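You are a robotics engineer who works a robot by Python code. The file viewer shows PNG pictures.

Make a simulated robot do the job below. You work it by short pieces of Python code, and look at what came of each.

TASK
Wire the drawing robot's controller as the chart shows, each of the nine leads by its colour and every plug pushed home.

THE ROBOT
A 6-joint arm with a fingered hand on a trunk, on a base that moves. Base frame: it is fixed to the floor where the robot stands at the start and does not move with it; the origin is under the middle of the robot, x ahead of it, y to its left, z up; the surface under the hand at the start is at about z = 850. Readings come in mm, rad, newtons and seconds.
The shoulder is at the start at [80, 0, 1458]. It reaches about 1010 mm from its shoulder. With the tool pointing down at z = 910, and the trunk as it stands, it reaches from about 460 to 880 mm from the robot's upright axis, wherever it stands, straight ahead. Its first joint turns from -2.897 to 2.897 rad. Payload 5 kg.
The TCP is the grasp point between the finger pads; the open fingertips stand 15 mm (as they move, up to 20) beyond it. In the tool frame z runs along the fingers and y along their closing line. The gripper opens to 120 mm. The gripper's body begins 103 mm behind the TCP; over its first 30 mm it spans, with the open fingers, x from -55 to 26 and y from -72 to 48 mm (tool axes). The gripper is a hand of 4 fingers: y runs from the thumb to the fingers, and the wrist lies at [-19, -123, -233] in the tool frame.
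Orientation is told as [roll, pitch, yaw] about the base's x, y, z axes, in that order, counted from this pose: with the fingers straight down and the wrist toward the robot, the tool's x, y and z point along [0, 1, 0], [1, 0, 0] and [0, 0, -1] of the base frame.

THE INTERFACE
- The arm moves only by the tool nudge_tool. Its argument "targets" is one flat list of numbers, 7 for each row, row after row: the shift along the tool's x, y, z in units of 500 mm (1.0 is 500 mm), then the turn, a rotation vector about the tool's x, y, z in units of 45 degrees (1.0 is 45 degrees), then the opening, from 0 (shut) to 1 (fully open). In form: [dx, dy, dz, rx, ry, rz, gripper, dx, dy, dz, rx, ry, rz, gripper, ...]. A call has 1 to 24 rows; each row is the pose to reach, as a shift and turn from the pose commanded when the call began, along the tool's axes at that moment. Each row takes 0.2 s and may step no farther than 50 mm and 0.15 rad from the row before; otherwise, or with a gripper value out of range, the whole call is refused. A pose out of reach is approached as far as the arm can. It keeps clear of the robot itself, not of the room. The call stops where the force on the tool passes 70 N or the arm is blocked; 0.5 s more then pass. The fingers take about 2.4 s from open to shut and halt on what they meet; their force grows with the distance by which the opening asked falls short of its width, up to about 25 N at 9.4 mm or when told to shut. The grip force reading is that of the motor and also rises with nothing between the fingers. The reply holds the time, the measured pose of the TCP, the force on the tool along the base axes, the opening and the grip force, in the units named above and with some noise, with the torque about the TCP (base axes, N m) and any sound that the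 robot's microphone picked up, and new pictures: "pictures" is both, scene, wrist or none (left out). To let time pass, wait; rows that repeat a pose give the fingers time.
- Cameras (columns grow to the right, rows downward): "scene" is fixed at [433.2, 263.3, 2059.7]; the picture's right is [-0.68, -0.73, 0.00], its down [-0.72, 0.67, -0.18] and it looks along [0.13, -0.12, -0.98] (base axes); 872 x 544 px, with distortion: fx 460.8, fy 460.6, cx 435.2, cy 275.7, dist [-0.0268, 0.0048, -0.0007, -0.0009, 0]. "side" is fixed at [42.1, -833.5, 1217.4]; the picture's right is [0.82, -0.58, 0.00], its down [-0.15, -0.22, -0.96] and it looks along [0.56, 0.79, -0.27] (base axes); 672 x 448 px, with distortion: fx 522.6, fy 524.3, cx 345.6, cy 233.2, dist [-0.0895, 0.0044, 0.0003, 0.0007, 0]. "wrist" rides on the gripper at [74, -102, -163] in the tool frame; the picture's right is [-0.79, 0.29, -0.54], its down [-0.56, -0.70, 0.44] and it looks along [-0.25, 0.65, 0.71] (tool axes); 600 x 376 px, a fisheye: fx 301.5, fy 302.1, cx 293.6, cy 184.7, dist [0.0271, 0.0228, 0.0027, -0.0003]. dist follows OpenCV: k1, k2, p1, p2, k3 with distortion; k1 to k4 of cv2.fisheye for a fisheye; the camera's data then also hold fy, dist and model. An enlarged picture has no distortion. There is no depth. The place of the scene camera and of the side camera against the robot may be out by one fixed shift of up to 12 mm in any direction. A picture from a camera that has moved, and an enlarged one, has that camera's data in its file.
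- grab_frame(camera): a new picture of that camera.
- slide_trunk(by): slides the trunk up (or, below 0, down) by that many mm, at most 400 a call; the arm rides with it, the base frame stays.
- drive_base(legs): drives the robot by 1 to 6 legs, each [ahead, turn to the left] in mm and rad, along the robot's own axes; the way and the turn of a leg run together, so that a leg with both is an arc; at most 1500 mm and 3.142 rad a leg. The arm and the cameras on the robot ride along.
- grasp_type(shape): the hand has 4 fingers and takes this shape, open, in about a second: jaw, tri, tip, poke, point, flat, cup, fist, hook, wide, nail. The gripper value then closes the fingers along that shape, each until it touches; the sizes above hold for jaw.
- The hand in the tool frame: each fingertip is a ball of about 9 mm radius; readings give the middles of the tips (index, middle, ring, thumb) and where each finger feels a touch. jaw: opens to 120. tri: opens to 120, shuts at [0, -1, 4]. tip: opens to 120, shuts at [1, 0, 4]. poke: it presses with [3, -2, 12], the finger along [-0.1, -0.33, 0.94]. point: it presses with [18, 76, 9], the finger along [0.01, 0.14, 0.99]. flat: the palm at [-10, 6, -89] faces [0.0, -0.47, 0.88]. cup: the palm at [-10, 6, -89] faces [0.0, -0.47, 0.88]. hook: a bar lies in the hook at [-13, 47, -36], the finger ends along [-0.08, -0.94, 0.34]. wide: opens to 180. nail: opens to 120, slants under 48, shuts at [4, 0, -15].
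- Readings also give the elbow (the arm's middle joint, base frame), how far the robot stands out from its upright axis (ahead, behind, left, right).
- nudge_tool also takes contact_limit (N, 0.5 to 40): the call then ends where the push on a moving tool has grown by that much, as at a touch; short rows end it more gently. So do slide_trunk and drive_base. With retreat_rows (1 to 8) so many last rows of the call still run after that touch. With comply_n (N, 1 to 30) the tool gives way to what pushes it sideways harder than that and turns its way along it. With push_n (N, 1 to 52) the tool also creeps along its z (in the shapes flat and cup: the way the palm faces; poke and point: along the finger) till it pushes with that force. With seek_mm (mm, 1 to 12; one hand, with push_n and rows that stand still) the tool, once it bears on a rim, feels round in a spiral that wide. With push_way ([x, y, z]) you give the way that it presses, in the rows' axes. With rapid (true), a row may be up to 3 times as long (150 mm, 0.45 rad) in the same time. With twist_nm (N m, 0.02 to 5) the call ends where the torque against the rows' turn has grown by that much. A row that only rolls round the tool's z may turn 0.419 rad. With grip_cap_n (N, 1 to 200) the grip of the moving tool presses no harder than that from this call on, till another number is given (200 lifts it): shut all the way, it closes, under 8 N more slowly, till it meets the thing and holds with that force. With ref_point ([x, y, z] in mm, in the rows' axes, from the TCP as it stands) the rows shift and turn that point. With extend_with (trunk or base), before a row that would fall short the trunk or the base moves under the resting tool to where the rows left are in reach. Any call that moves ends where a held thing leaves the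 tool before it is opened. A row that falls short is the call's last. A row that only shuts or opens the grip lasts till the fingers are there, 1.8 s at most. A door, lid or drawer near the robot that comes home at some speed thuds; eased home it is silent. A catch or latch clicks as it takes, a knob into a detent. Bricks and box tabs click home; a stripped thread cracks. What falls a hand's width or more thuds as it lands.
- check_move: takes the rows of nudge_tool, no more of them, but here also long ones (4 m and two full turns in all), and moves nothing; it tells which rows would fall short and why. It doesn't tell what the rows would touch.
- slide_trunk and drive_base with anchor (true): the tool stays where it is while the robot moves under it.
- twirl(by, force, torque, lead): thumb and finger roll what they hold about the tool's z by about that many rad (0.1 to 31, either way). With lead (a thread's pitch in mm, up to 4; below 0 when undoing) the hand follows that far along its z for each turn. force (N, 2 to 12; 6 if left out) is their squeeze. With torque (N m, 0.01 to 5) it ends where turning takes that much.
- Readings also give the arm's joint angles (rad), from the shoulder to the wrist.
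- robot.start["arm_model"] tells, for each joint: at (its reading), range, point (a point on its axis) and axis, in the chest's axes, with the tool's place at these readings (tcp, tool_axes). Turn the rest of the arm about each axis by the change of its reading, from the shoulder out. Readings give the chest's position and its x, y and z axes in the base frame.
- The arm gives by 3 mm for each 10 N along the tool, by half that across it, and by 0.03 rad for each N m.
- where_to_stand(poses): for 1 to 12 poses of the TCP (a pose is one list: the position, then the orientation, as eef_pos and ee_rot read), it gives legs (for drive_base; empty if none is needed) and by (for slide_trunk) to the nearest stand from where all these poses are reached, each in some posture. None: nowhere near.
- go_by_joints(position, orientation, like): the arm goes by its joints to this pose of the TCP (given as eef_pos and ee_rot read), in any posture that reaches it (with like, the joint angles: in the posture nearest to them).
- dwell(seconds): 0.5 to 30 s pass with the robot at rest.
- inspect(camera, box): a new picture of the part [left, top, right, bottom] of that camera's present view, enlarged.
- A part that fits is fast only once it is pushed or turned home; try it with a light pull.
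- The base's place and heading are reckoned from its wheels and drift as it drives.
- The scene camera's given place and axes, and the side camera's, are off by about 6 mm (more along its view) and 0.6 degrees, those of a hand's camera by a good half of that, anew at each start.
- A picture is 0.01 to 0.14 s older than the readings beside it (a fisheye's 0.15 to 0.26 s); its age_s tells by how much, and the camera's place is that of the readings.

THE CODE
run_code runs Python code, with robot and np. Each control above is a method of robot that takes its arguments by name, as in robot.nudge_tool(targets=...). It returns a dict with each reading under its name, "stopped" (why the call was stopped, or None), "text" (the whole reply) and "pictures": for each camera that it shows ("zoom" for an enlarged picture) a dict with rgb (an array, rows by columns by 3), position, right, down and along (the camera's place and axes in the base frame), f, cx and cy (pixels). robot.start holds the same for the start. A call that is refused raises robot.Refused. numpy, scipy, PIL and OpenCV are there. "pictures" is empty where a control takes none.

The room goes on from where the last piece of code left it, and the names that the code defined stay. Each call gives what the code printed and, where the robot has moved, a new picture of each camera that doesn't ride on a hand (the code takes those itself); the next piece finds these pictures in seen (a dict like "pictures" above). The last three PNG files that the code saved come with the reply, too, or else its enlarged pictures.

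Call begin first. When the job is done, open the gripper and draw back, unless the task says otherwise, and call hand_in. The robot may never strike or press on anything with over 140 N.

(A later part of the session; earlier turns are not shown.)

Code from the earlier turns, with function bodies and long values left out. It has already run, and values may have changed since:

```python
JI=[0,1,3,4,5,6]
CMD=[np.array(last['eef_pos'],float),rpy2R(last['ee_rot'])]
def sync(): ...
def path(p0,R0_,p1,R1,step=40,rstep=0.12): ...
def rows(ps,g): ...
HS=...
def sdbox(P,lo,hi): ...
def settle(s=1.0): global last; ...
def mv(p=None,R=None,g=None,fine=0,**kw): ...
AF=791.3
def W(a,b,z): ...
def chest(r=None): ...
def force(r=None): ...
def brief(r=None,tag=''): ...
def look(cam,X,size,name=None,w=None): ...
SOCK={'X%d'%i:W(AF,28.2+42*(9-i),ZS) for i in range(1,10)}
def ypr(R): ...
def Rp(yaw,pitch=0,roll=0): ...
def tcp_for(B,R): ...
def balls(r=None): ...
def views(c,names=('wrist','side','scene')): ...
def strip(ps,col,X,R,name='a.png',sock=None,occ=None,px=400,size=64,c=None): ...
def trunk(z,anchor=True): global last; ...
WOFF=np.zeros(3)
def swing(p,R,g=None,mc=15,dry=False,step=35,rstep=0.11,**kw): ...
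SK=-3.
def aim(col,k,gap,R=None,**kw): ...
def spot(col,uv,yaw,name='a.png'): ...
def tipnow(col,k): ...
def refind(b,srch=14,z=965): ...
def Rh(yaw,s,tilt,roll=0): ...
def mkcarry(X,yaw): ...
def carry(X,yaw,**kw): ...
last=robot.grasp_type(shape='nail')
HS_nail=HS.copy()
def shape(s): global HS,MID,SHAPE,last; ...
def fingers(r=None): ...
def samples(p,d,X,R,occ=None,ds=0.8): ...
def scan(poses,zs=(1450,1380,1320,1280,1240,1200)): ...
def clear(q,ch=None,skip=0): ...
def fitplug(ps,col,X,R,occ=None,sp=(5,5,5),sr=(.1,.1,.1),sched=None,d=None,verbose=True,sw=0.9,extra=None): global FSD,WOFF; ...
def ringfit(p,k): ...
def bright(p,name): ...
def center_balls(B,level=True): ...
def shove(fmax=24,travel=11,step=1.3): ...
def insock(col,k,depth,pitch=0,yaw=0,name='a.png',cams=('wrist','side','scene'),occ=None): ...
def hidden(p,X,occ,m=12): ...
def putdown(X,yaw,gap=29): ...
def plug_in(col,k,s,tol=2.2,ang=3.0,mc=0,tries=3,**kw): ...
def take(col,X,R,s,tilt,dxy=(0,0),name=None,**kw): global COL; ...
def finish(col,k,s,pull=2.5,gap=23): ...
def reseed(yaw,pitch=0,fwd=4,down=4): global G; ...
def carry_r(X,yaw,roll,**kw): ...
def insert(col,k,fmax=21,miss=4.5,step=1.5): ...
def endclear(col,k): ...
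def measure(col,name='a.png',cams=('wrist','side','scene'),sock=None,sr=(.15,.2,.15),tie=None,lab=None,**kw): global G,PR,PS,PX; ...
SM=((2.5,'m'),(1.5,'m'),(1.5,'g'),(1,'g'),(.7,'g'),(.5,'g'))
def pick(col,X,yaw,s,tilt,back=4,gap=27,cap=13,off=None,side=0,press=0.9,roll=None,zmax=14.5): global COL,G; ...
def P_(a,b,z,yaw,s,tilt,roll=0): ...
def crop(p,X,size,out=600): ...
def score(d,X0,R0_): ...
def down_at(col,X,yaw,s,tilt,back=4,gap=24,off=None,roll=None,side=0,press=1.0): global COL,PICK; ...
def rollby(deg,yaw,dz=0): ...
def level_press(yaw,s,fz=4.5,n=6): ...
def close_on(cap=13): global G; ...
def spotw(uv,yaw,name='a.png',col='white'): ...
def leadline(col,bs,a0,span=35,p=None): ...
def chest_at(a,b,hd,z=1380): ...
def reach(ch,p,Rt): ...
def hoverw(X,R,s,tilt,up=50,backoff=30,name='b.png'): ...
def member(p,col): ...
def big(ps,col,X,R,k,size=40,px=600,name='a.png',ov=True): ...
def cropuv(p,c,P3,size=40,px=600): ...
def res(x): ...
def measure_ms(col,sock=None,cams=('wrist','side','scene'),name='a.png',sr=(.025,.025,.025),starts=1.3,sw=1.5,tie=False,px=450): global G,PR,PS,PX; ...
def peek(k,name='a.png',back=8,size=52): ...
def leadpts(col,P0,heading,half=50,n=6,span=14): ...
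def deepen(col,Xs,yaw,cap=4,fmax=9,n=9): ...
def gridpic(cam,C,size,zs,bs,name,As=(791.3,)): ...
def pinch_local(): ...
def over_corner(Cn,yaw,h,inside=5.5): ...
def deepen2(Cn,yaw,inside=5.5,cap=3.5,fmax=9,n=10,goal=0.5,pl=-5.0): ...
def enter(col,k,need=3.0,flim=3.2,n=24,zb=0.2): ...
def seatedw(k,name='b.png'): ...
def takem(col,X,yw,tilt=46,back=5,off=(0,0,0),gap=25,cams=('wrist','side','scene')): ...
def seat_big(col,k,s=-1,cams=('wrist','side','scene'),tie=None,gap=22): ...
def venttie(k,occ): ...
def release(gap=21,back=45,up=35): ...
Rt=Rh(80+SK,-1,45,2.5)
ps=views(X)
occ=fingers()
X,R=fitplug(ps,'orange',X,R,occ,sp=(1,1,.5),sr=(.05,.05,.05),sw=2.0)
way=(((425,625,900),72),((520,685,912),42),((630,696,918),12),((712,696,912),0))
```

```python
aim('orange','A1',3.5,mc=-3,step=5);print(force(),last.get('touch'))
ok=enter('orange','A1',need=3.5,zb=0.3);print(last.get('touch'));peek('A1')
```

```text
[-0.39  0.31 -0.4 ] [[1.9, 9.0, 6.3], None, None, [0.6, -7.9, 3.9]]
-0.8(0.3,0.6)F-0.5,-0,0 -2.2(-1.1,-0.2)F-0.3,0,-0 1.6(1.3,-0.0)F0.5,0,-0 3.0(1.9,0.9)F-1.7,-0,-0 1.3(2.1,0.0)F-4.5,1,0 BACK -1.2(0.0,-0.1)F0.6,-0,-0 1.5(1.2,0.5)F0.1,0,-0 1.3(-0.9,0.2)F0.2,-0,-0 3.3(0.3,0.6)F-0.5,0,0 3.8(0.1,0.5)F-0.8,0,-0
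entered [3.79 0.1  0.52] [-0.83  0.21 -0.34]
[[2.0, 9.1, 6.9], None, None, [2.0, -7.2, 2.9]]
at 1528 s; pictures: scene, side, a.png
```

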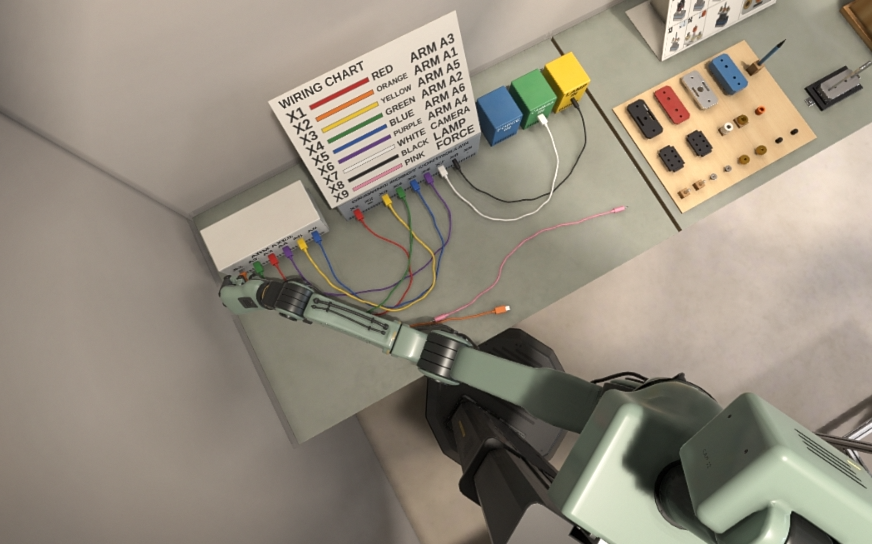

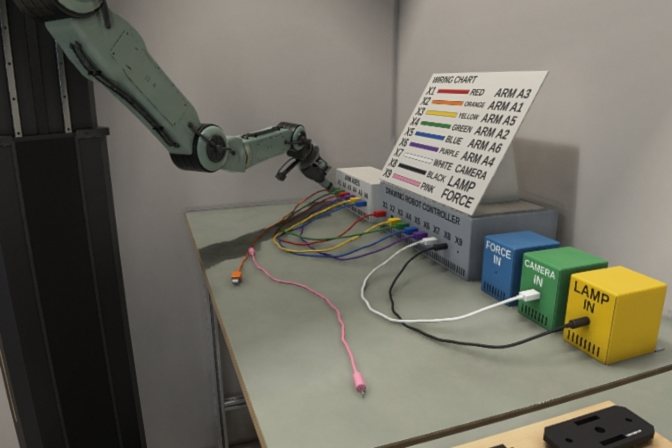

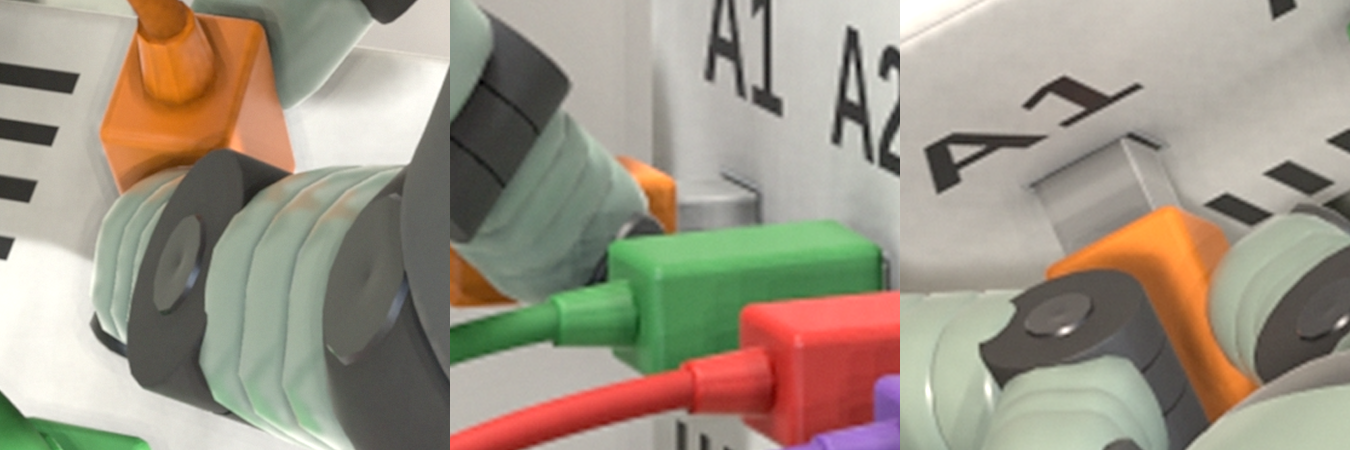

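```python
if shove(fmax=19,travel=15,step=1.4): finish('orange','A1',-1,gap=21)
else: peek('A1')
```

```text
>> heard: snap
1.7 F-2,0,-0 | 0.8 F-3,0,0 | 2.9 F-5,-1,-0 | 4.3 F-5,1,0 | 4.5 F-5,-1,1 | 6.5 F-6,-1,1 | 5.8 F-9,-1,1 | 7.2 F-11,-1,1 | 8.7 F-12,0,1 | 9.9 F-9,-0,1
snap [[2.7, 10.1, 5.1], None, None, [3.3, -6.0, 2.4]]
  after 11.534754593078674 [-9.78 -1.14  1.69]
   relax 0 [772.3  694.06 909.1 ] [2.18 0.07 0.01]
   relax 2.5 [772.3  694.06 909.1 ] [2.18 0.07 0.01]
   relax 0 [772.14 694.63 907.9 ] [-0.62 -0.18  1.19]
 t=1545 p [772.79 694.91 907.7 ] F [-0.84  1.72  0.28] gap 22.1 gf 0.1 q [-1.78  0.71  0.93  0.14 -0.64 -1.19] 
[None, None, None, [3.4, -35.0, -3.8]]
swing 3 ((28.3, 'wall', 10), 1, 0) to q [-1.82  0.5   1.58  0.09 -1.15 -1.08]
fit orange [777.43 695.93 900.33] ypr [ 1.32  0.34 -0.87] n [72, 82, 94] mad 0.08 sd [0.12 0.07 0.07] [0.5 0.3 0.3] woff [ 1.08 -0.26 -1.36] 
  SEAT orange A1 [ 0.13 -0.28 -0.57]
at 1549 s; pictures: scene, side, b.png
```

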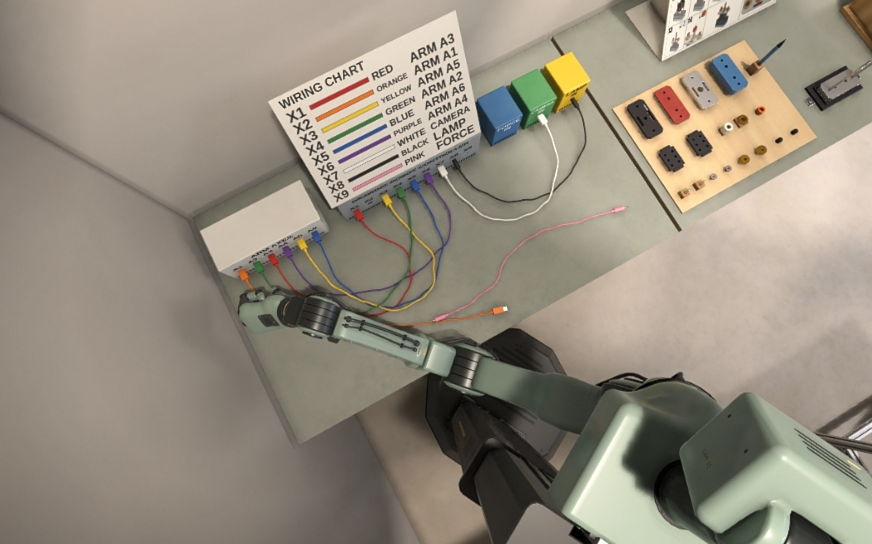

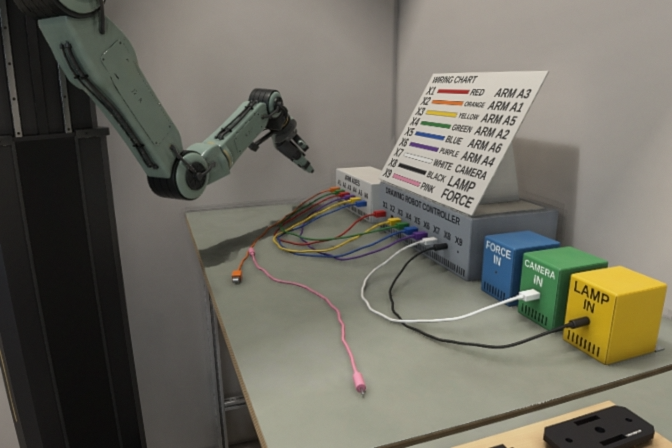

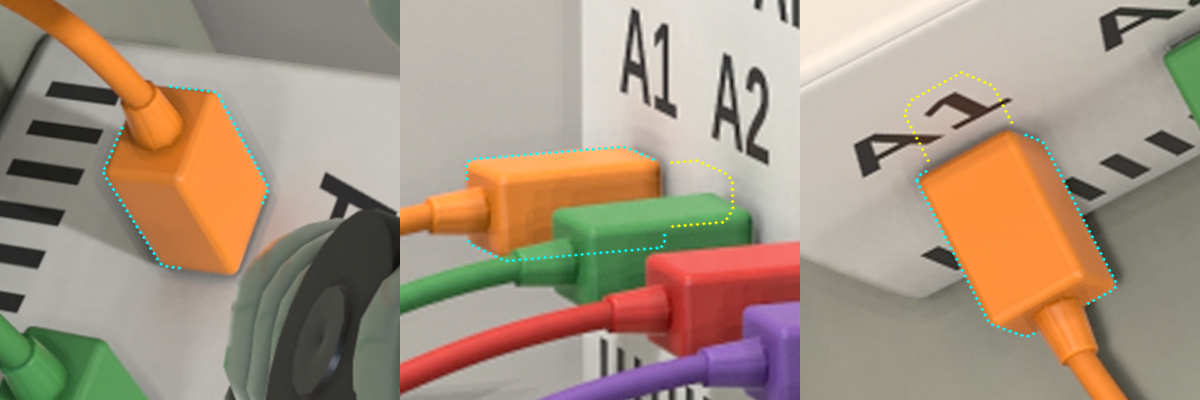

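```python
X,R=spot('orange',(499,310),-108,'a.png');yw=ypr(R)[0];cp,cR=chest()
for db in (0,75,150):
  for z in (1380,1430,1470):
    o=[]
    for P in (P_(X[0]+2,X[1]+4,861,yw,-1,44,2.5),P_(X[0]+2,X[1]+4,893,yw,-1,44,2.5),P_(X[0]+70,X[1]+15,905,yw+10,-1,44,2.5)):
        q=reach((np.r_[cp[0],cp[1]+db,z],cR),*P);o.append('--' if q is None else str(q[JI]))
    print(db,z,*o)
look('scene',W(420,270,855),200,'b.png');
```

```text
fit orange [385.07 163.   857.8 ] ypr [-105.24    0.05    0.81] n [129] mad 0.12 sd [0.07 0.11 0.05] [0.4 0.6 0.4] woff [0. 0. 0.] 
0 1380 [-1.9  -0.27  2.14 -1.06 -1.97  0.49] -- [-1.79 -0.18  2.2  -1.04 -1.82  0.22]
0 1430 [-1.9  -0.28  2.   -1.01 -1.9   0.63] [-1.9  -0.28  2.09 -1.04 -1.95  0.54] [-1.79 -0.21  2.07 -1.01 -1.74  0.35]
0 1470 [-1.9  -0.28  1.88 -0.98 -1.83  0.73] [-1.9  -0.28  1.98 -1.   -1.88  0.65] [-1.79 -0.22  1.97 -1.   -1.67  0.45]
75 1380 [-1.66 -0.4   2.23 -1.02 -1.76  0.4 ] [-1.66 -0.38  2.31 -1.04 -1.81  0.31] [-1.56 -0.29  2.29 -0.96 -1.63  0.12]
75 1430 [-1.66 -0.41  2.09 -1.   -1.68  0.53] [-1.66 -0.4   2.18 -1.01 -1.73  0.45] [-1.56 -0.32  2.16 -0.96 -1.54  0.25]
75 1470 [-1.66 -0.4   1.97 -0.99 -1.61  0.62] [-1.66 -0.41  2.07 -1.   -1.66  0.55] [-1.56 -0.33  2.05 -0.96 -1.47  0.35]
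150 1380 [-1.32 -0.48  2.28 -0.94 -1.46  0.24] [-1.32 -0.46  2.37 -0.93 -1.52  0.16] [-1.26 -0.36  2.33 -0.82 -1.4  -0.04]
150 1430 [-1.32 -0.48  2.14 -0.96 -1.38  0.36] [-1.32 -0.48  2.23 -0.94 -1.43  0.29] [-1.26 -0.38  2.2  -0.85 -1.3   0.08]
150 1470 [-1.32 -0.48  2.01 -0.98 -1.31  0.46] [-1.32 -0.48  2.11 -0.96 -1.36  0.38] [-1.26 -0.39  2.09 -0.88 -1.22  0.18]
at 1549 s; pictures: a.png, b.png
```

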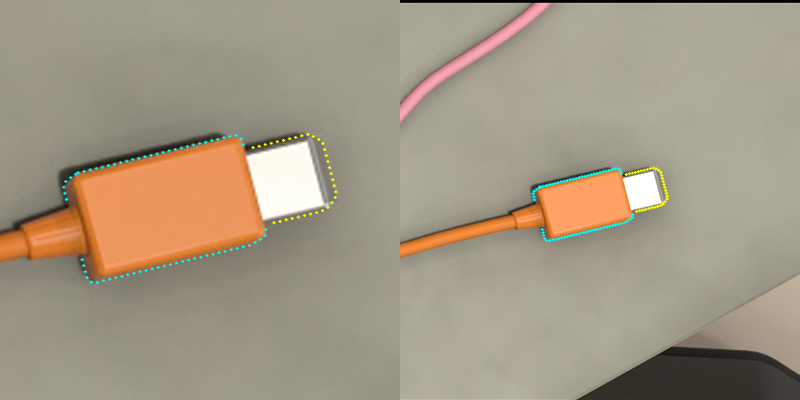

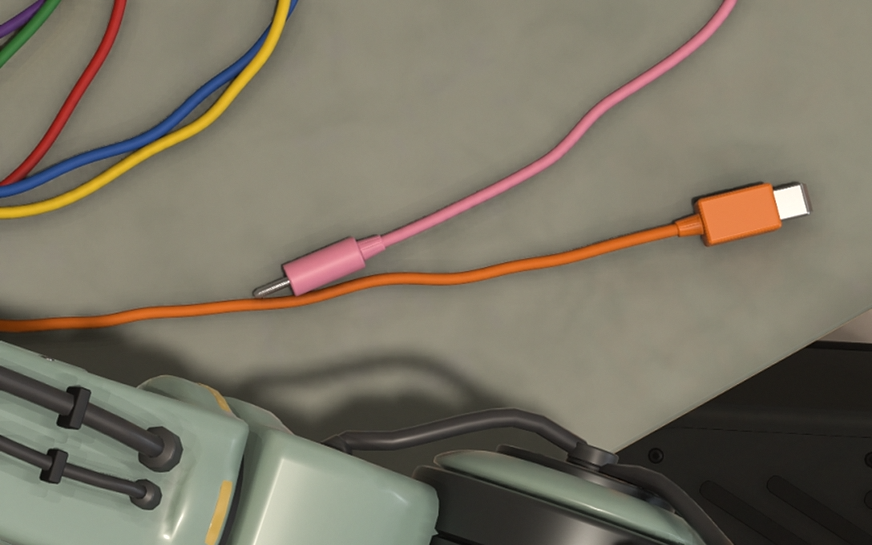

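```python
swing(W(600,450,1000),Rh(-20,-1,44),29/120);trunk(1470)
Rt=Rh(-85,-1,44,2.5);swing(W(520,230,960),Rt,29/120)
Rh1=Rh(-102+SK,-1,44,2.5);p1=tcp_for(X-Rp(-105)[:,0]*25+[0,0,42],Rh1);p2,Rh2=P_(X[0]+1.5,X[1]+5,861,-105.2,-1,44,2.5)
sync();ps_=path(CMD[0],CMD[1],p1,Rh1,40,.12)+path(p1,Rh1,p2+[0,0,30],Rh2,40,.12)+[(p2,Rh2)]
r=robot.check_move(targets=rows(ps_,29/120));print(r['text'][:800])
```

```text
swing 6 ((84.6, 'wall', 10), 1, 0) to q [-1.75  0.14  2.18 -0.16 -1.37 -0.87]
trunk 1469.5 tcp [ 600.23  447.3  1002.8 ] 
swing 12 ((93.5, 'table', 0), 1, 0) to q [-1.78 -0.12  2.02 -0.95 -1.57  0.19]
every row is in reach
fingertips at the last pose, as now bent (base frame): [[438.0, 52.0, 861.0], [432.0, 97.0, 912.0], [424.0, 92.0, 934.0], [398.0, 79.0, 860.0]]
at 1555 s; pictures: scene, side
```

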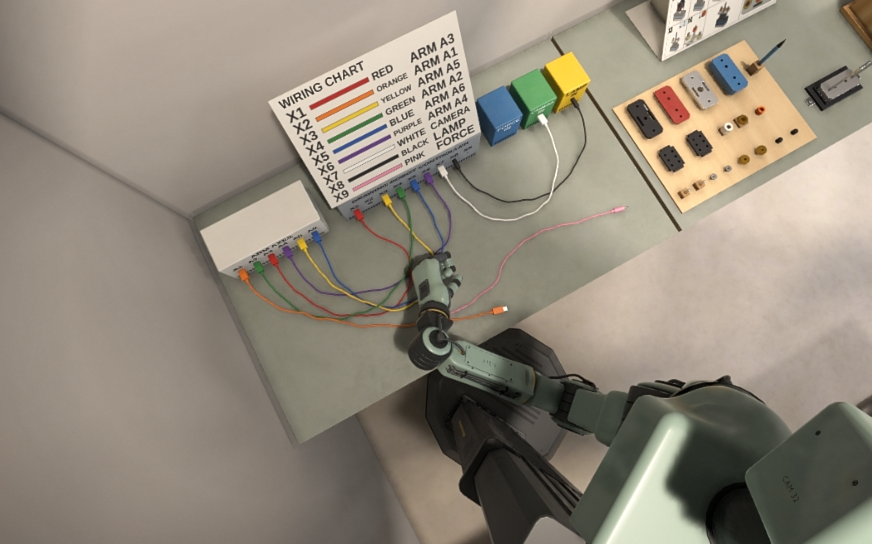

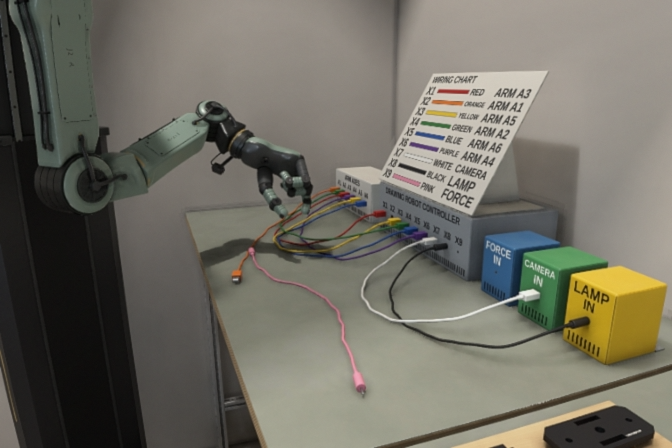

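```python
mv(p1,Rh1,step=25);settle(.8);brief()
ps=views(X);occ=fingers();X,R=fitplug(ps,'orange',X,R,occ,sp=(1.5,1.5,.5),sr=(.05,.05,.05),sw=2.0);strip(ps,'orange',X,R,'b.png',occ=occ)
takem('orange',X,ypr(R)[0],tilt=45,back=5.5,off=WOFF*[.4,.4,0]);endclear('orange','X2')
```

```text
t=1558 p [391.49 188.67 902.3 ] F [0.05 0.22 0.06] gap 28.4 gf 0.0 q [-1.96 -0.26  1.98 -1.01 -1.9   0.62] 
fit orange [385.1  163.16 857.69] ypr [-105.74    0.16    0.94] n [102, 90, 113] mad 0.06 sd [0.05 0.11 0.1 ] [0.5 0.2 0.2] woff [-0.62 -2.97 -0.47] 
  >> stopped in row 7: the force on the tool changed by as much as was asked; the commanded pose now lies on the row's line, as far along as the tool got
down [408.53 160.02 860.89] [366.57 172.76 860.87] want [386.35 167.27] [0.63 0.84 3.62] [None, None, None, [4.0, -25.8, 15.6]]
  roll -1.5 [409.65 158.57 860.23] [366.93 172.82 861.63] [0.28 0.35 4.25] [[4.6, 24.1, 15.3], None, None, [3.4, -26.9, 14.6]]
shut [404.46 161.12 858.57] [376.58 171.65 861.06] gap 5.6 12.9 [ 1.72 -1.1   8.03] [[3.7, 14.3, 10.6], None, None, [1.5, -6.7, 3.8]]
 t=1570 p [390.43 170.36 888.  ] F [ 0.41  0.13 -0.29] gap 5.6 gf 6.4 q [-1.89 -0.26  1.93 -1.   -1.89  0.63] 
fit orange [389.21 163.1  881.11] ypr [-107.05    0.47   -1.64] n [48, 64, 85] mad 0.07 sd [0.1  0.11 0.11] [0.6 0.3 0.5] woff [-0.69 -0.86 -0.98] 
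  moved in hand [-1.23  4.21 -0.44] [-1.46  0.06 -1.41]  pinch at [-4.15 -1.9   2.79]
[array([-3.82, 13.34,  2.33]), array([ -4.47, -17.14,   3.24])]
at full depth [-1.15  0.28  1.38  0.78 -0.95 -1.96] 0.0 (2.6, 'ctl', 1) (40.7, 'chart', 10)
at 1571 s; pictures: scene, side, b.png, a.png
```

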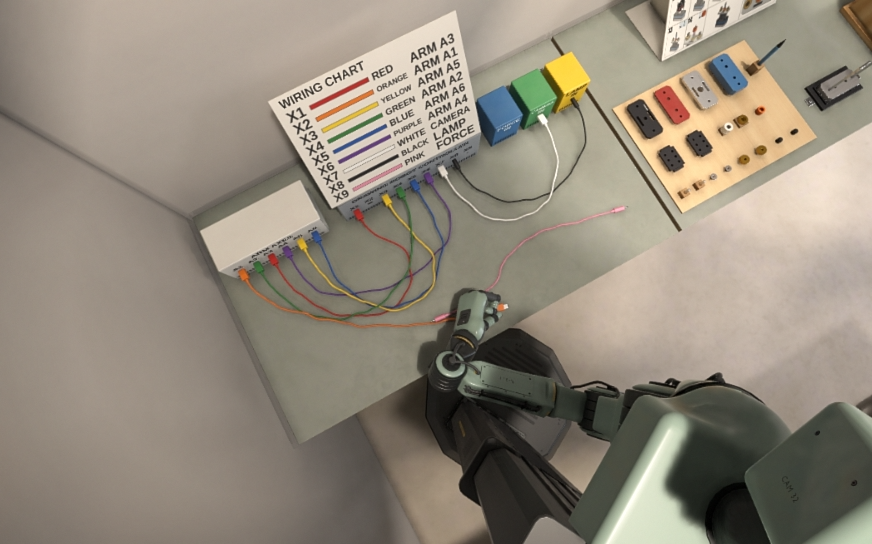

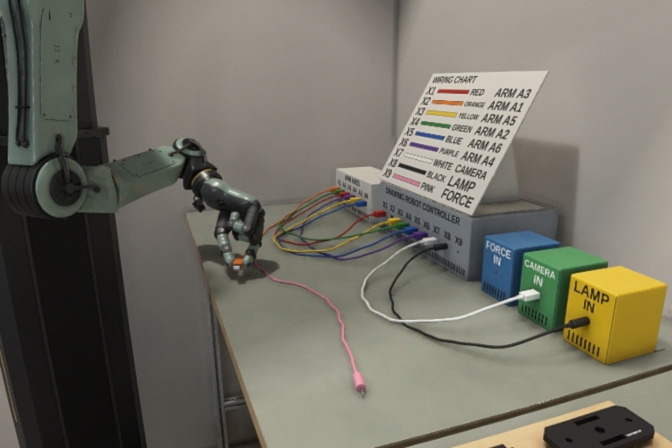

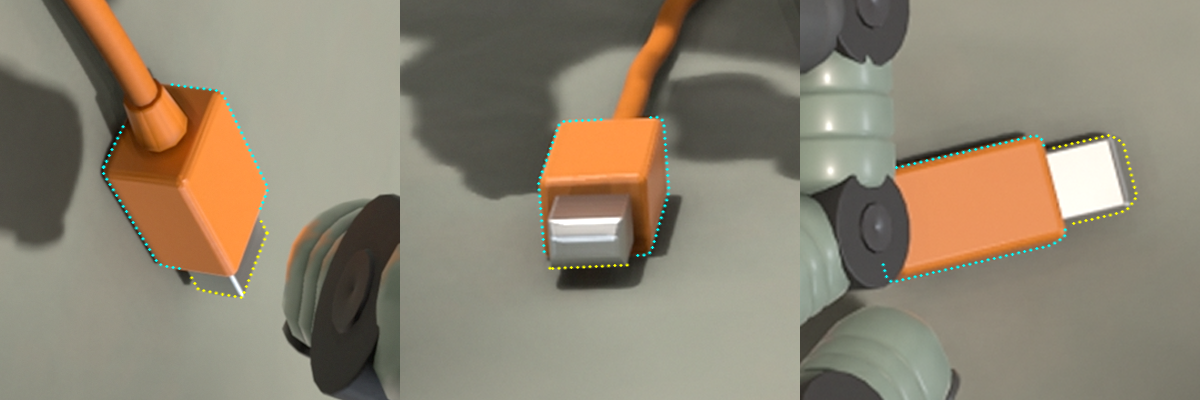

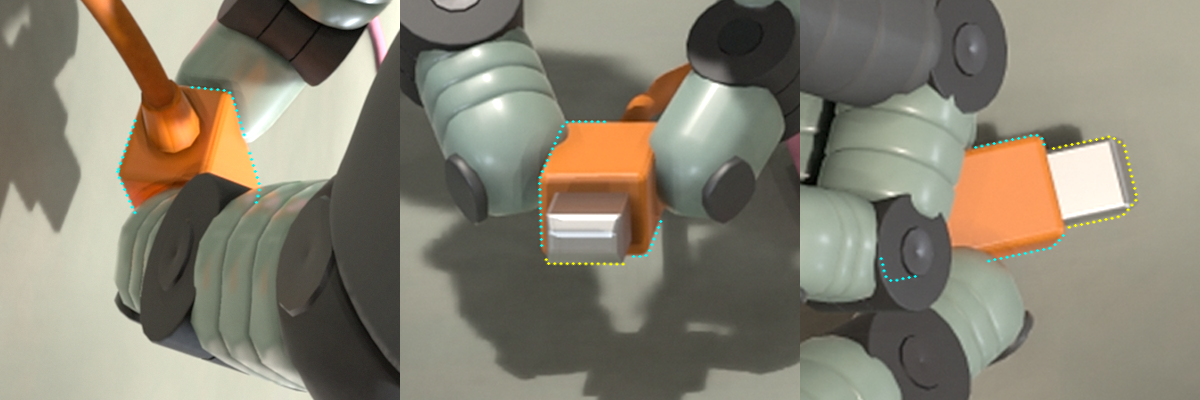

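```python
def held():
    t=last.get('touch');return bool(t) and t[0] is not None and t[3] is not None and np.linalg.norm(np.subtract(*balls()))>24
way=(((420,172,935),-97),((490,185,975),-85),((600,255,968),-45),((700,322,940),0))
for P,yy in way: print(reach(chest(),*mkcarry(W(*P),yy))[JI])
for P,yy in way: carry(W(*P),yy,step=13,mc=5);assert held()
trunk(1390)
aim('orange','X2',16.5);settle(.7)
measure('orange',sock='X2',tie='vent',cams=('wrist','side'),sched=((4,'m'),)+SM,name=None)
measure_ms('orange','X2',cams=('wrist','side'),tie=True,sr=(.02,.02,.02));brief()
```

```text
[-1.89 -0.28  2.1  -1.04 -1.8   0.43]
[-1.77 -0.21  2.16 -0.98 -1.6   0.15]
[-1.51 -0.19  2.12 -0.41 -1.   -0.54]
[-1.17  0.08  1.75  0.69 -1.08 -1.81]
 t=1572 p [420.86 176.61 942.1 ] F [ 0.35 -0.53 -0.3 ] gap 6.6 gf 11.2 q [-1.88 -0.28  2.1  -1.05 -1.8   0.43] 
 t=1574 p [490.29 192.59 982.7 ] F [ 0.25 -0.14 -0.1 ] gap 6.6 gf 11.6 q [-1.77 -0.21  2.16 -0.98 -1.6   0.15] 
 t=1576 p [591.46 260.96 975.1 ] F [-1.03  0.34 -0.2 ] gap 6.0 gf 13.7 q [-1.52 -0.2   2.13 -0.41 -0.99 -0.54] 
 t=1579 p [692.01 320.46 946.5 ] F [ 1.05 -0.44 -0.2 ] gap 5.8 gf 11.3 q [-1.17  0.08  1.75  0.69 -1.08 -1.8 ] 
trunk 1391.6 tcp [692.24 321.14 946.8 ] 
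  face seen off by [-0.52  0.65 -0.47] score 0.95
fit orange [749.19 322.22 899.72] ypr [-2.78  1.3  -1.11] n [47, 60] mad 0.04 sd [0.38 0.54 0.2 ] [0.7 0.4 1.2] woff [ 0.39  0.16 -0.17] 
  moved in hand [ 0.09 -1.19  0.62] [-0.94 -1.16 -3.18]  pinch at [-3.54 -0.67  2.82]
  TIP-SOCKET [-15.15  -1.29  -0.57] ypr [-2.78  1.3  -1.11]
  face seen off by [-0.52  0.65 -0.47] score 0.95
fit orange [749.15 322.1  899.85] [-3.06  1.42 -1.14] score 93 woff [ 0.37  0.17 -0.24] moved [-0.03 -0.12  0.13] [-0.04 -0.11 -0.29] pinch [-4.07  0.06  2.26]
  TIP-SOCKET [-15.19  -1.54  -0.39] ypr [-3.06  1.42 -1.14]
 t=1584 p [741.9  322.14 906.  ] F [ 0.14 -0.26  0.11] gap 5.8 gf 11.4 q [-1.16  0.22  1.69  0.68 -1.14 -1.77]
at 1584 s; pictures: scene, side, a.png
```

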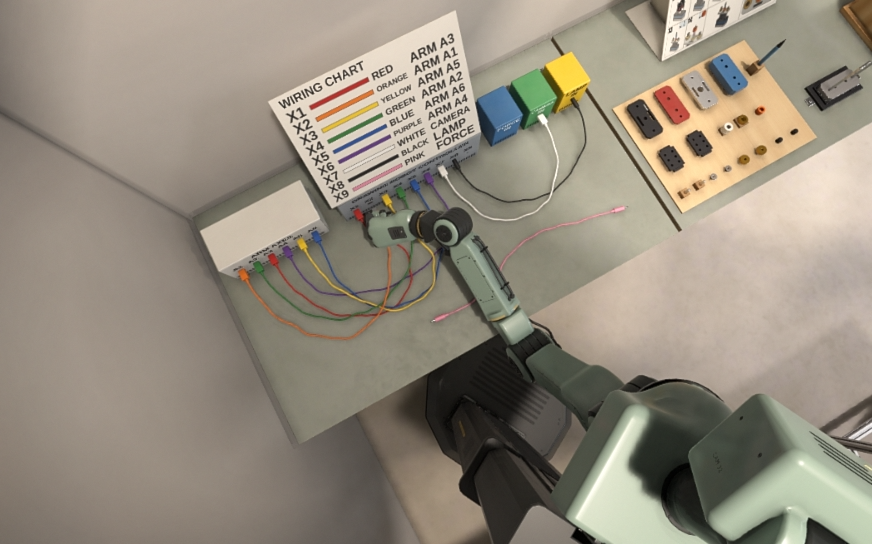

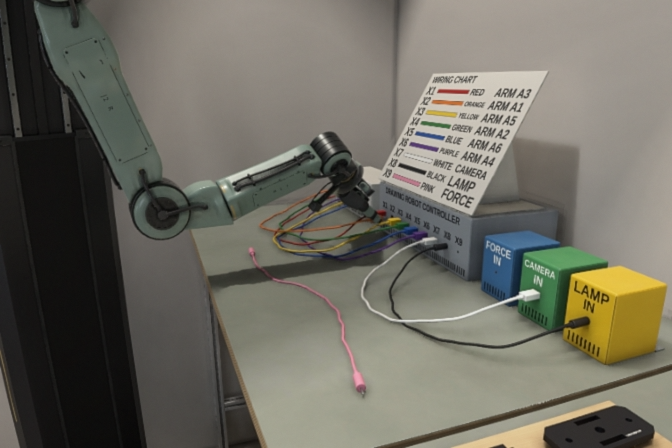

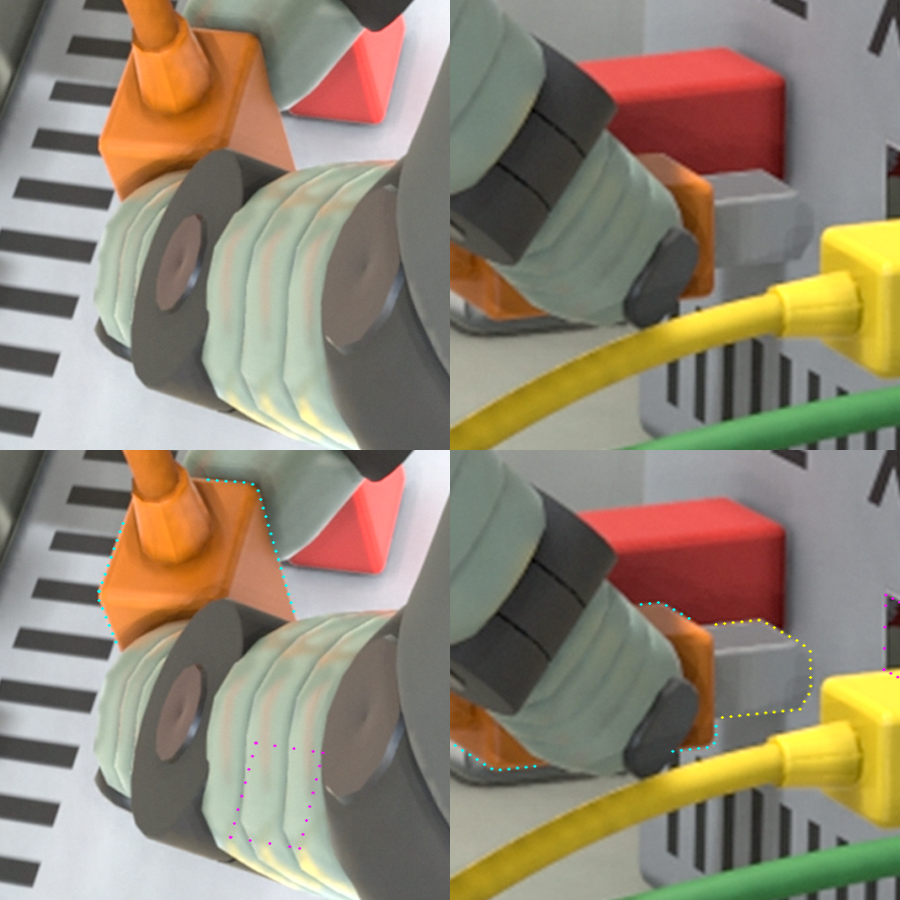

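```python
import inspect as _i
aim('orange','X2',16.5); settle(.7); measure_ms('orange','X2',cams=('wrist','side'),tie=True,sr=(.02,.02,.02))
```

```text
face seen off by [-0.17 -0.39 -0.82] score 0.96
fit orange [746.63 321.09 901.11] [-0.33 -0.15 -0.12] score 87 woff [ 0.71  0.36 -0.31] moved [ 0.71  0.59 -1.06] [-0.19  0.04  0.08] pinch [-4.78 -0.54  3.31]
  TIP-SOCKET [-17.67  -1.26   0.14] ypr [-0.33 -0.15 -0.12]
at 1585 s; pictures: scene, side, a.png
```

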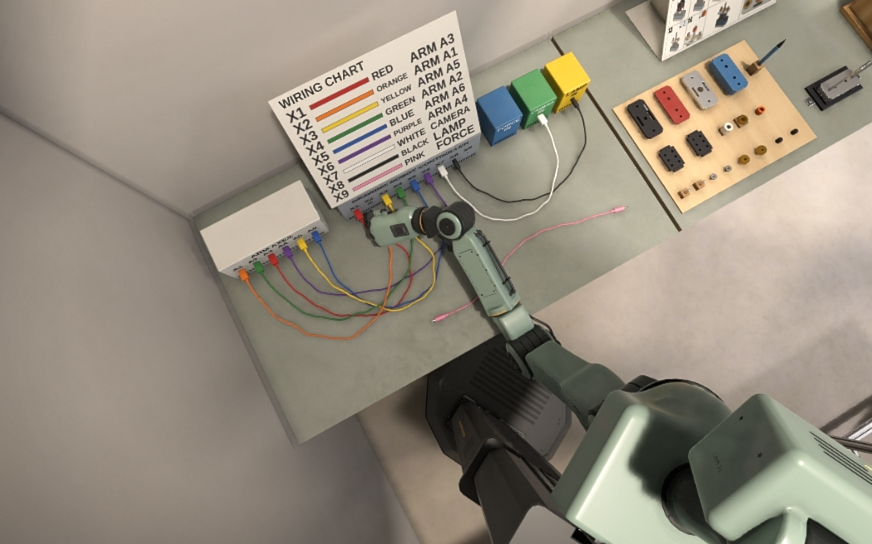

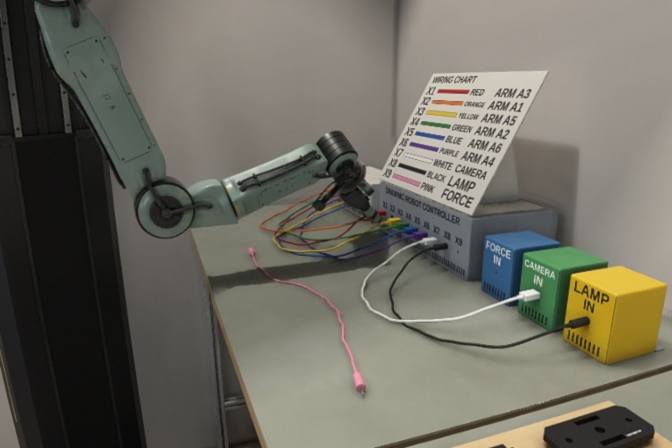

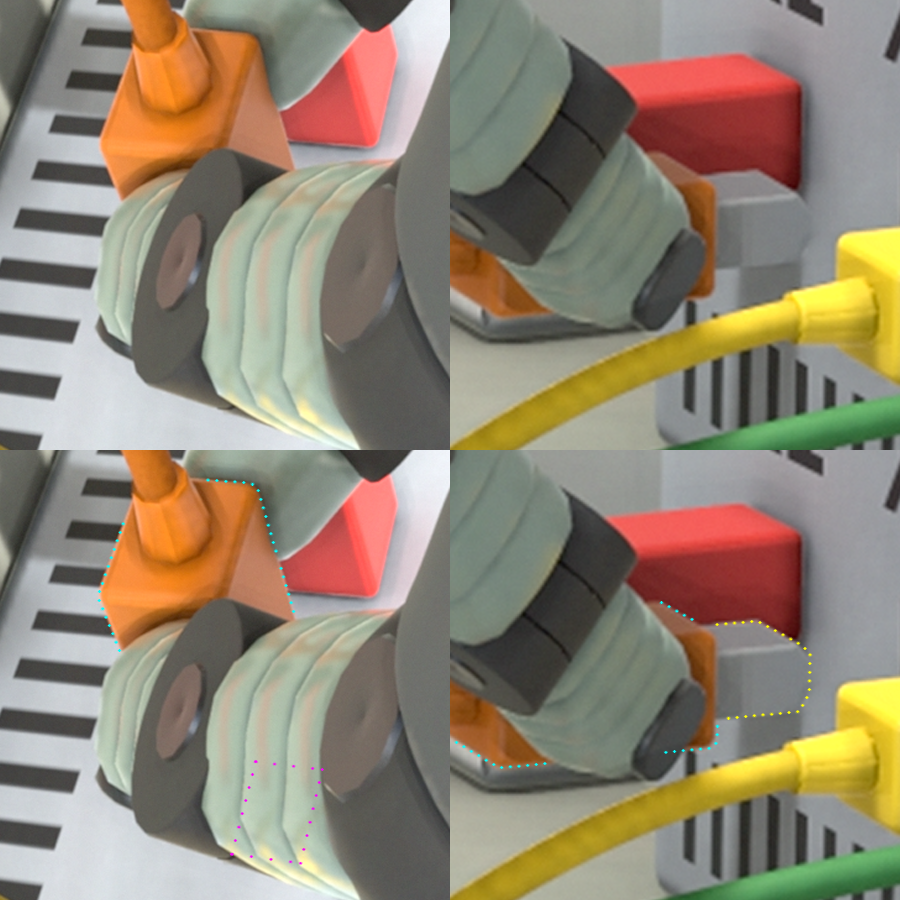

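```python
aim('orange','X2',3.5,mc=-3,step=5); ok=enter('orange','X2',need=3.5,zb=.3); peek('X2'); print(ok,force(),last.get('touch'))
```

```text
-1.0(1.5,1.1)F-0.0,-0,0 -0.8(-1.0,0.3)F0.2,0,0 -1.0(-0.1,-0.5)F-0.1,0,-0 -0.4(0.6,0.5)F0.1,-0,-0 1.4(0.3,1.1)F-0.2,0,-0 3.6(-0.3,-0.2)F-0.5,0,-1
entered [ 3.56 -0.33 -0.16] [-0.51  0.3  -0.59]
True [-0.51  0.3  -0.59] [[0.9, 8.3, 5.9], None, None, [0.2, -9.0, 3.7]]
at 1590 s; pictures: scene, side, a.png
```

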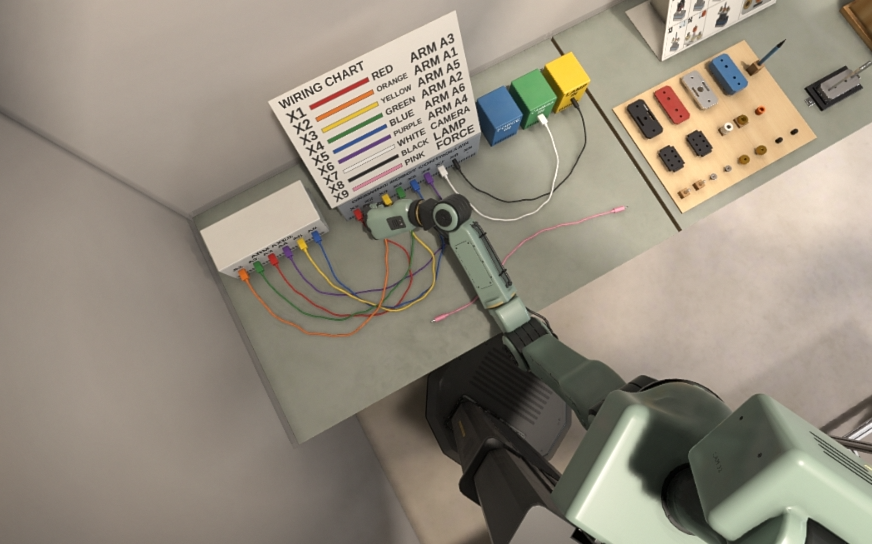

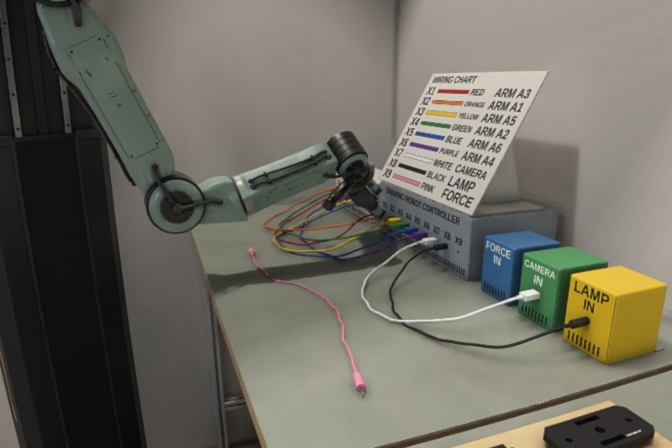

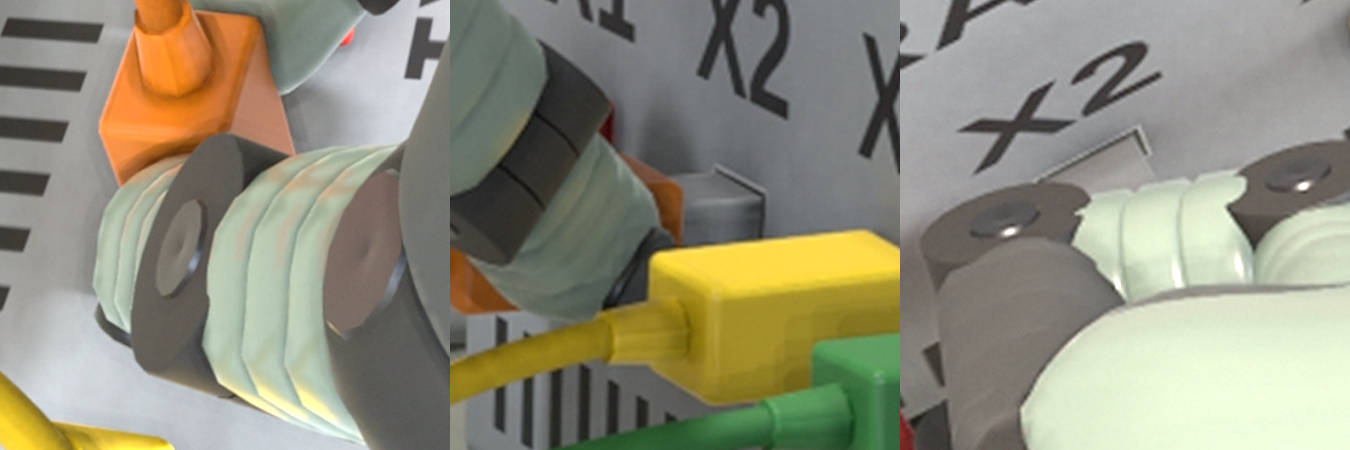

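```python
if shove(fmax=19,travel=15,step=1.4): finish('orange','X2',-1,gap=21)
```

```text
>> heard: snap
0.7 F-1,0,-0 | 0.8 F-1,-1,0 | 1.2 F-3,-1,0 | 2.8 F-3,-1,0 | 4.6 F-3,1,1 | 5.1 F-6,0,0 | 5.6 F-9,1,1 | 6.5 F-10,2,1 | 7.2 F-13,1,1 | 10.3 F-9,-0,1
snap [[3.3, 9.0, 5.7], None, None, [1.9, -7.9, 3.7]]
  after 12.111415558155159 [-9.1  -0.67  1.01]
   relax 0 [768.94 320.22 907.3 ] [0.54 0.21 0.46]
   relax 2.5 [768.36 320.07 908.4 ] [2.61 0.56 0.16]
   relax 0 [768.84 320.2  908.5 ] [-0.14  0.8   0.56]
 t=1610 p [769.93 321.53 907.  ] F [-0.7   3.16  0.95] gap 22.8 gf 0.1 q [-1.13  0.31  1.56  0.76 -1.18 -1.84] 
[None, None, None, [4.1, -36.0, -6.4]]
swing 2 ((72.0, 'chart', 1), 1, 0) to q [-1.18  0.17  2.04  0.58 -1.45 -1.56]
fit orange [777.27 322.58 900.71] ypr [-0.92  0.1   1.27] n [80, 86, 97] mad 0.05 sd [0.12 0.06 0.07] [0.4 0.3 0.2] woff [ 0.3  -1.75 -2.05] 
  SEAT orange X2 [-0.03  0.38 -0.19]
at 1615 s; pictures: scene, side, b.png
```

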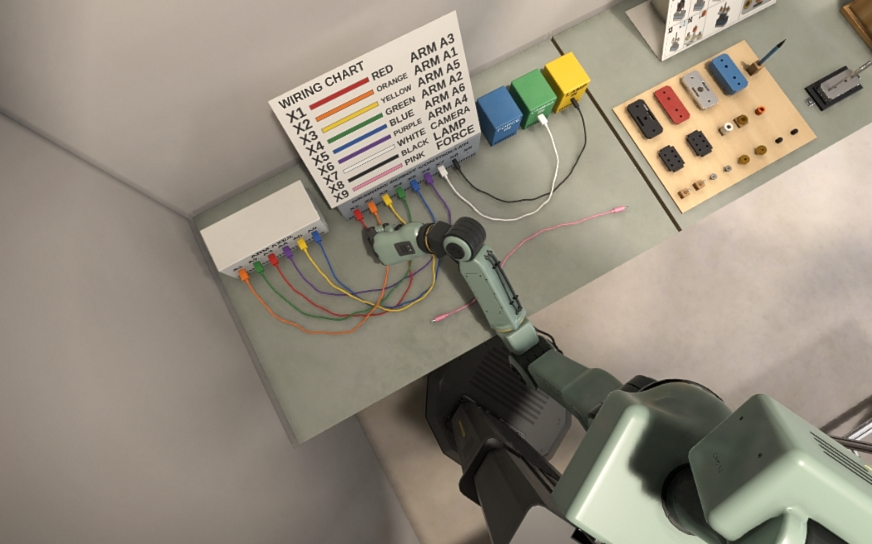

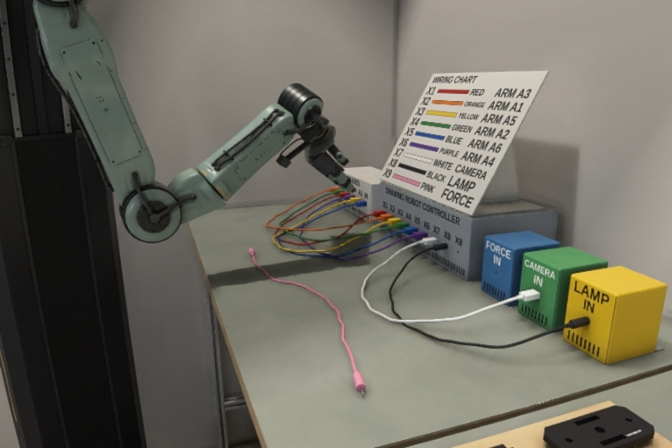

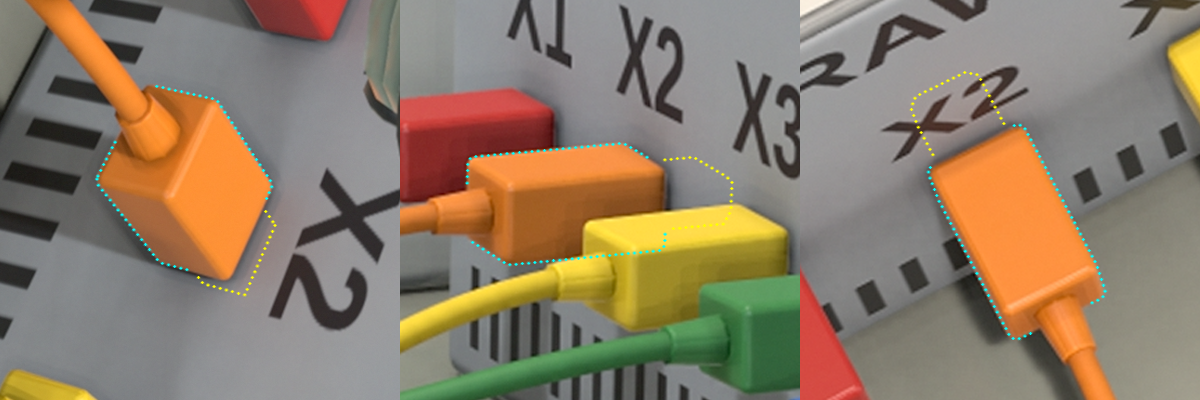

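```python
XL,RLp=spot('pink',(441,318),88,'a.png');XR,RRp=spot('pink',(618,209),-100,'b.png')
print(XL,ypr(RLp),XR,ypr(RRp));print(HS_nail[:14])
def nbclear(p,Rt,HSx):
    P=HSx[:,:3]@Rt.T+p;s8=SOCK['X8'];s7=SOCK['X7']
    d8=np.hypot(np.maximum(np.hypot(P[:,1]-s8[1],P[:,2]-s8[2])-6.5,0),np.maximum(AF-28-P[:,0],0))-HSx[:,3]
    d7=sdbox(P,s7-[28,8.4,5.2],s7+[0,8.4,5.2])-HSx[:,3]
    return round(d8.min(),1),int(d8.argmin()),round(d7.min(),1)
MIDn=np.array([3.8,-0.7,-15.2]);HS_save=HS;HS=HS_nail
for tilt in (28,36,44):
  for roll in (0,10,15,20,25):
    Rt=Rh(0,1,tilt,roll);B=SOCK['X9']-[18,0,0]+Rp(0,0,roll)@np.array([0,0,4.]);p=B-Rt@MIDn;q=reach(chest(),p,Rt)
    print(tilt,roll,nbclear(p,Rt,HS_nail),None if q is None else (q[JI],clear(q),clear(q,skip=10)))
for tilt in (28,36,44):
    Rt=Rh(88,1,tilt,0);p=XL+[0,-4,4]-Rt@MIDn;q=reach(chest(),p,Rt);print('pickL',tilt,None if q is None else (q[JI],clear(q,skip=10)))
HS=HS_save
```

```text
fit pink [441.66 304.76 857.3 ] ypr [83.48 -0.04 -0.  ] n [119] mad 0.24 sd [0.09 0.15 0.05] [0.1 0.6 0.4] woff [0. 0. 0.] 
fit pink [ 464.96 -265.34  857.3 ] ypr [-101.65   -0.16   -0.  ] n [115] mad 0.23 sd [0.09 0.16 0.05] [0.1 0.5 0.4] woff [0. 0. 0.] 
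[441.66 304.76 857.3 ] [83.48 -0.04 -0.  ] [ 464.96 -265.34  857.3 ] [-101.65   -0.16   -0.  ]
[[   3.   -18.   -16.    11.5]
 [   4.    18.   -15.    11.5]
 [   2.   -43.   -25.    15. ]
 [   6.    38.   -26.    13. ]
 [   0.   -45.   -65.    16. ]
 [   8.    42.   -45.    13. ]
 [ -14.    42.   -42.    13. ]
 [ -36.    42.   -48.    13. ]
 [ -33.    12.   -40.    13. ]
 [ -12.    12.   -38.    13. ]
 [ -15.    25.  -105.    38. ]
 [ -15.   -20.  -135.    45. ]
 [ -17.   -60.  -160.    45. ]
 [ -19.   -90.  -190.    50. ]]
28 0 (np.float64(-9.7), 2, np.float64(18.9)) (array([-1.07,  0.37,  1.48, -0.65, -1.4 ,  1.68]), (6.3, 'ctl', 1), (32.1, 'chart', 10))
28 10 (np.float64(-2.4), 2, np.float64(23.5)) (array([-1.  ,  0.39,  1.52, -0.46, -1.45,  1.65]), (6.3, 'ctl', 1), (32.0, 'chart', 10))
28 15 (np.float64(1.2), 2, np.float64(26.5)) (array([-0.97,  0.4 ,  1.53, -0.36, -1.47,  1.63]), (6.3, 'ctl', 1), (32.4, 'chart', 10))
28 20 (np.float64(4.8), 2, np.float64(29.8)) (array([-0.93,  0.41,  1.53, -0.27, -1.49,  1.62]), (6.3, 'ctl', 1), (33.4, 'chart', 10))
28 25 (np.float64(8.4), 2, np.float64(33.3)) (array([-0.9 ,  0.42,  1.52, -0.18, -1.5 ,  1.62]), (6.3, 'ctl', 1), (35.0, 'chart', 10))
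36 0 (np.float64(-10.6), 2, np.float64(18.8)) (array([-1.06,  0.31,  1.53, -0.67, -1.28,  1.78]), (6.3, 'ctl', 1), (41.4, 'chart', 10))
36 10 (np.float64(-3.3), 2, np.float64(23.1)) (array([-1.  ,  0.32,  1.57, -0.48, -1.32,  1.74]), (6.3, 'ctl', 1), (42.0, 'chart', 10))
36 15 (np.float64(0.3), 2, np.float64(25.9)) (array([-0.97,  0.33,  1.58, -0.38, -1.34,  1.73]), (6.3, 'ctl', 1), (42.6, 'chart', 10))
36 20 (np.float64(3.9), 2, np.float64(29.1)) (array([-0.94,  0.33,  1.58, -0.28, -1.36,  1.72]), (6.3, 'ctl', 1), (43.6, 'chart', 10))
36 25 (np.float64(7.4), 2, np.float64(32.5)) (array([-0.9 ,  0.34,  1.58, -0.19, -1.38,  1.71]), (6.3, 'ctl', 1), (45.2, 'chart', 10))
44 0 (np.float64(-11.7), 2, np.float64(18.6)) (array([-1.06,  0.25,  1.55, -0.71, -1.14,  1.9 ]), (6.2, 'ctl', 1), (50.6, 'chart', 10))
44 10 (np.float64(-4.4), 2, np.float64(22.5)) (array([-1.01,  0.26,  1.59, -0.51, -1.18,  1.86]), (6.2, 'ctl', 1), (51.7, 'chart', 10))
44 15 (np.float64(-0.8), 2, np.float64(25.3)) (array([-0.98,  0.26,  1.61, -0.41, -1.2 ,  1.84]), (6.2, 'ctl', 1), (52.5, 'chart', 10))
44 20 (np.float64(2.8), 2, np.float64(28.3)) (array([-0.95,  0.27,  1.62, -0.32, -1.23,  1.83]), (6.2, 'ctl', 1), (53.6, 'chart', 10))
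44 25 (np.float64(6.4), 2, np.float64(31.7)) (array([-0.91,  0.28,  1.62, -0.22, -1.25,  1.82]), (6.2, 'ctl', 1), (51.6, 'table', 10))
pickL 28 (array([-1.21, -0.48,  2.25,  0.32, -1.05,  0.28]), (43.0, 'table', 10))
pickL 36 (array([-1.08, -0.49,  2.2 ,  0.55, -1.02,  0.13]), (34.1, 'table', 10))
pickL 44 (array([-0.97, -0.49,  2.14,  0.77, -1.04, -0.  ]), (24.1, 'table', 10))
at 1615 s; pictures: a.png, b.png
```

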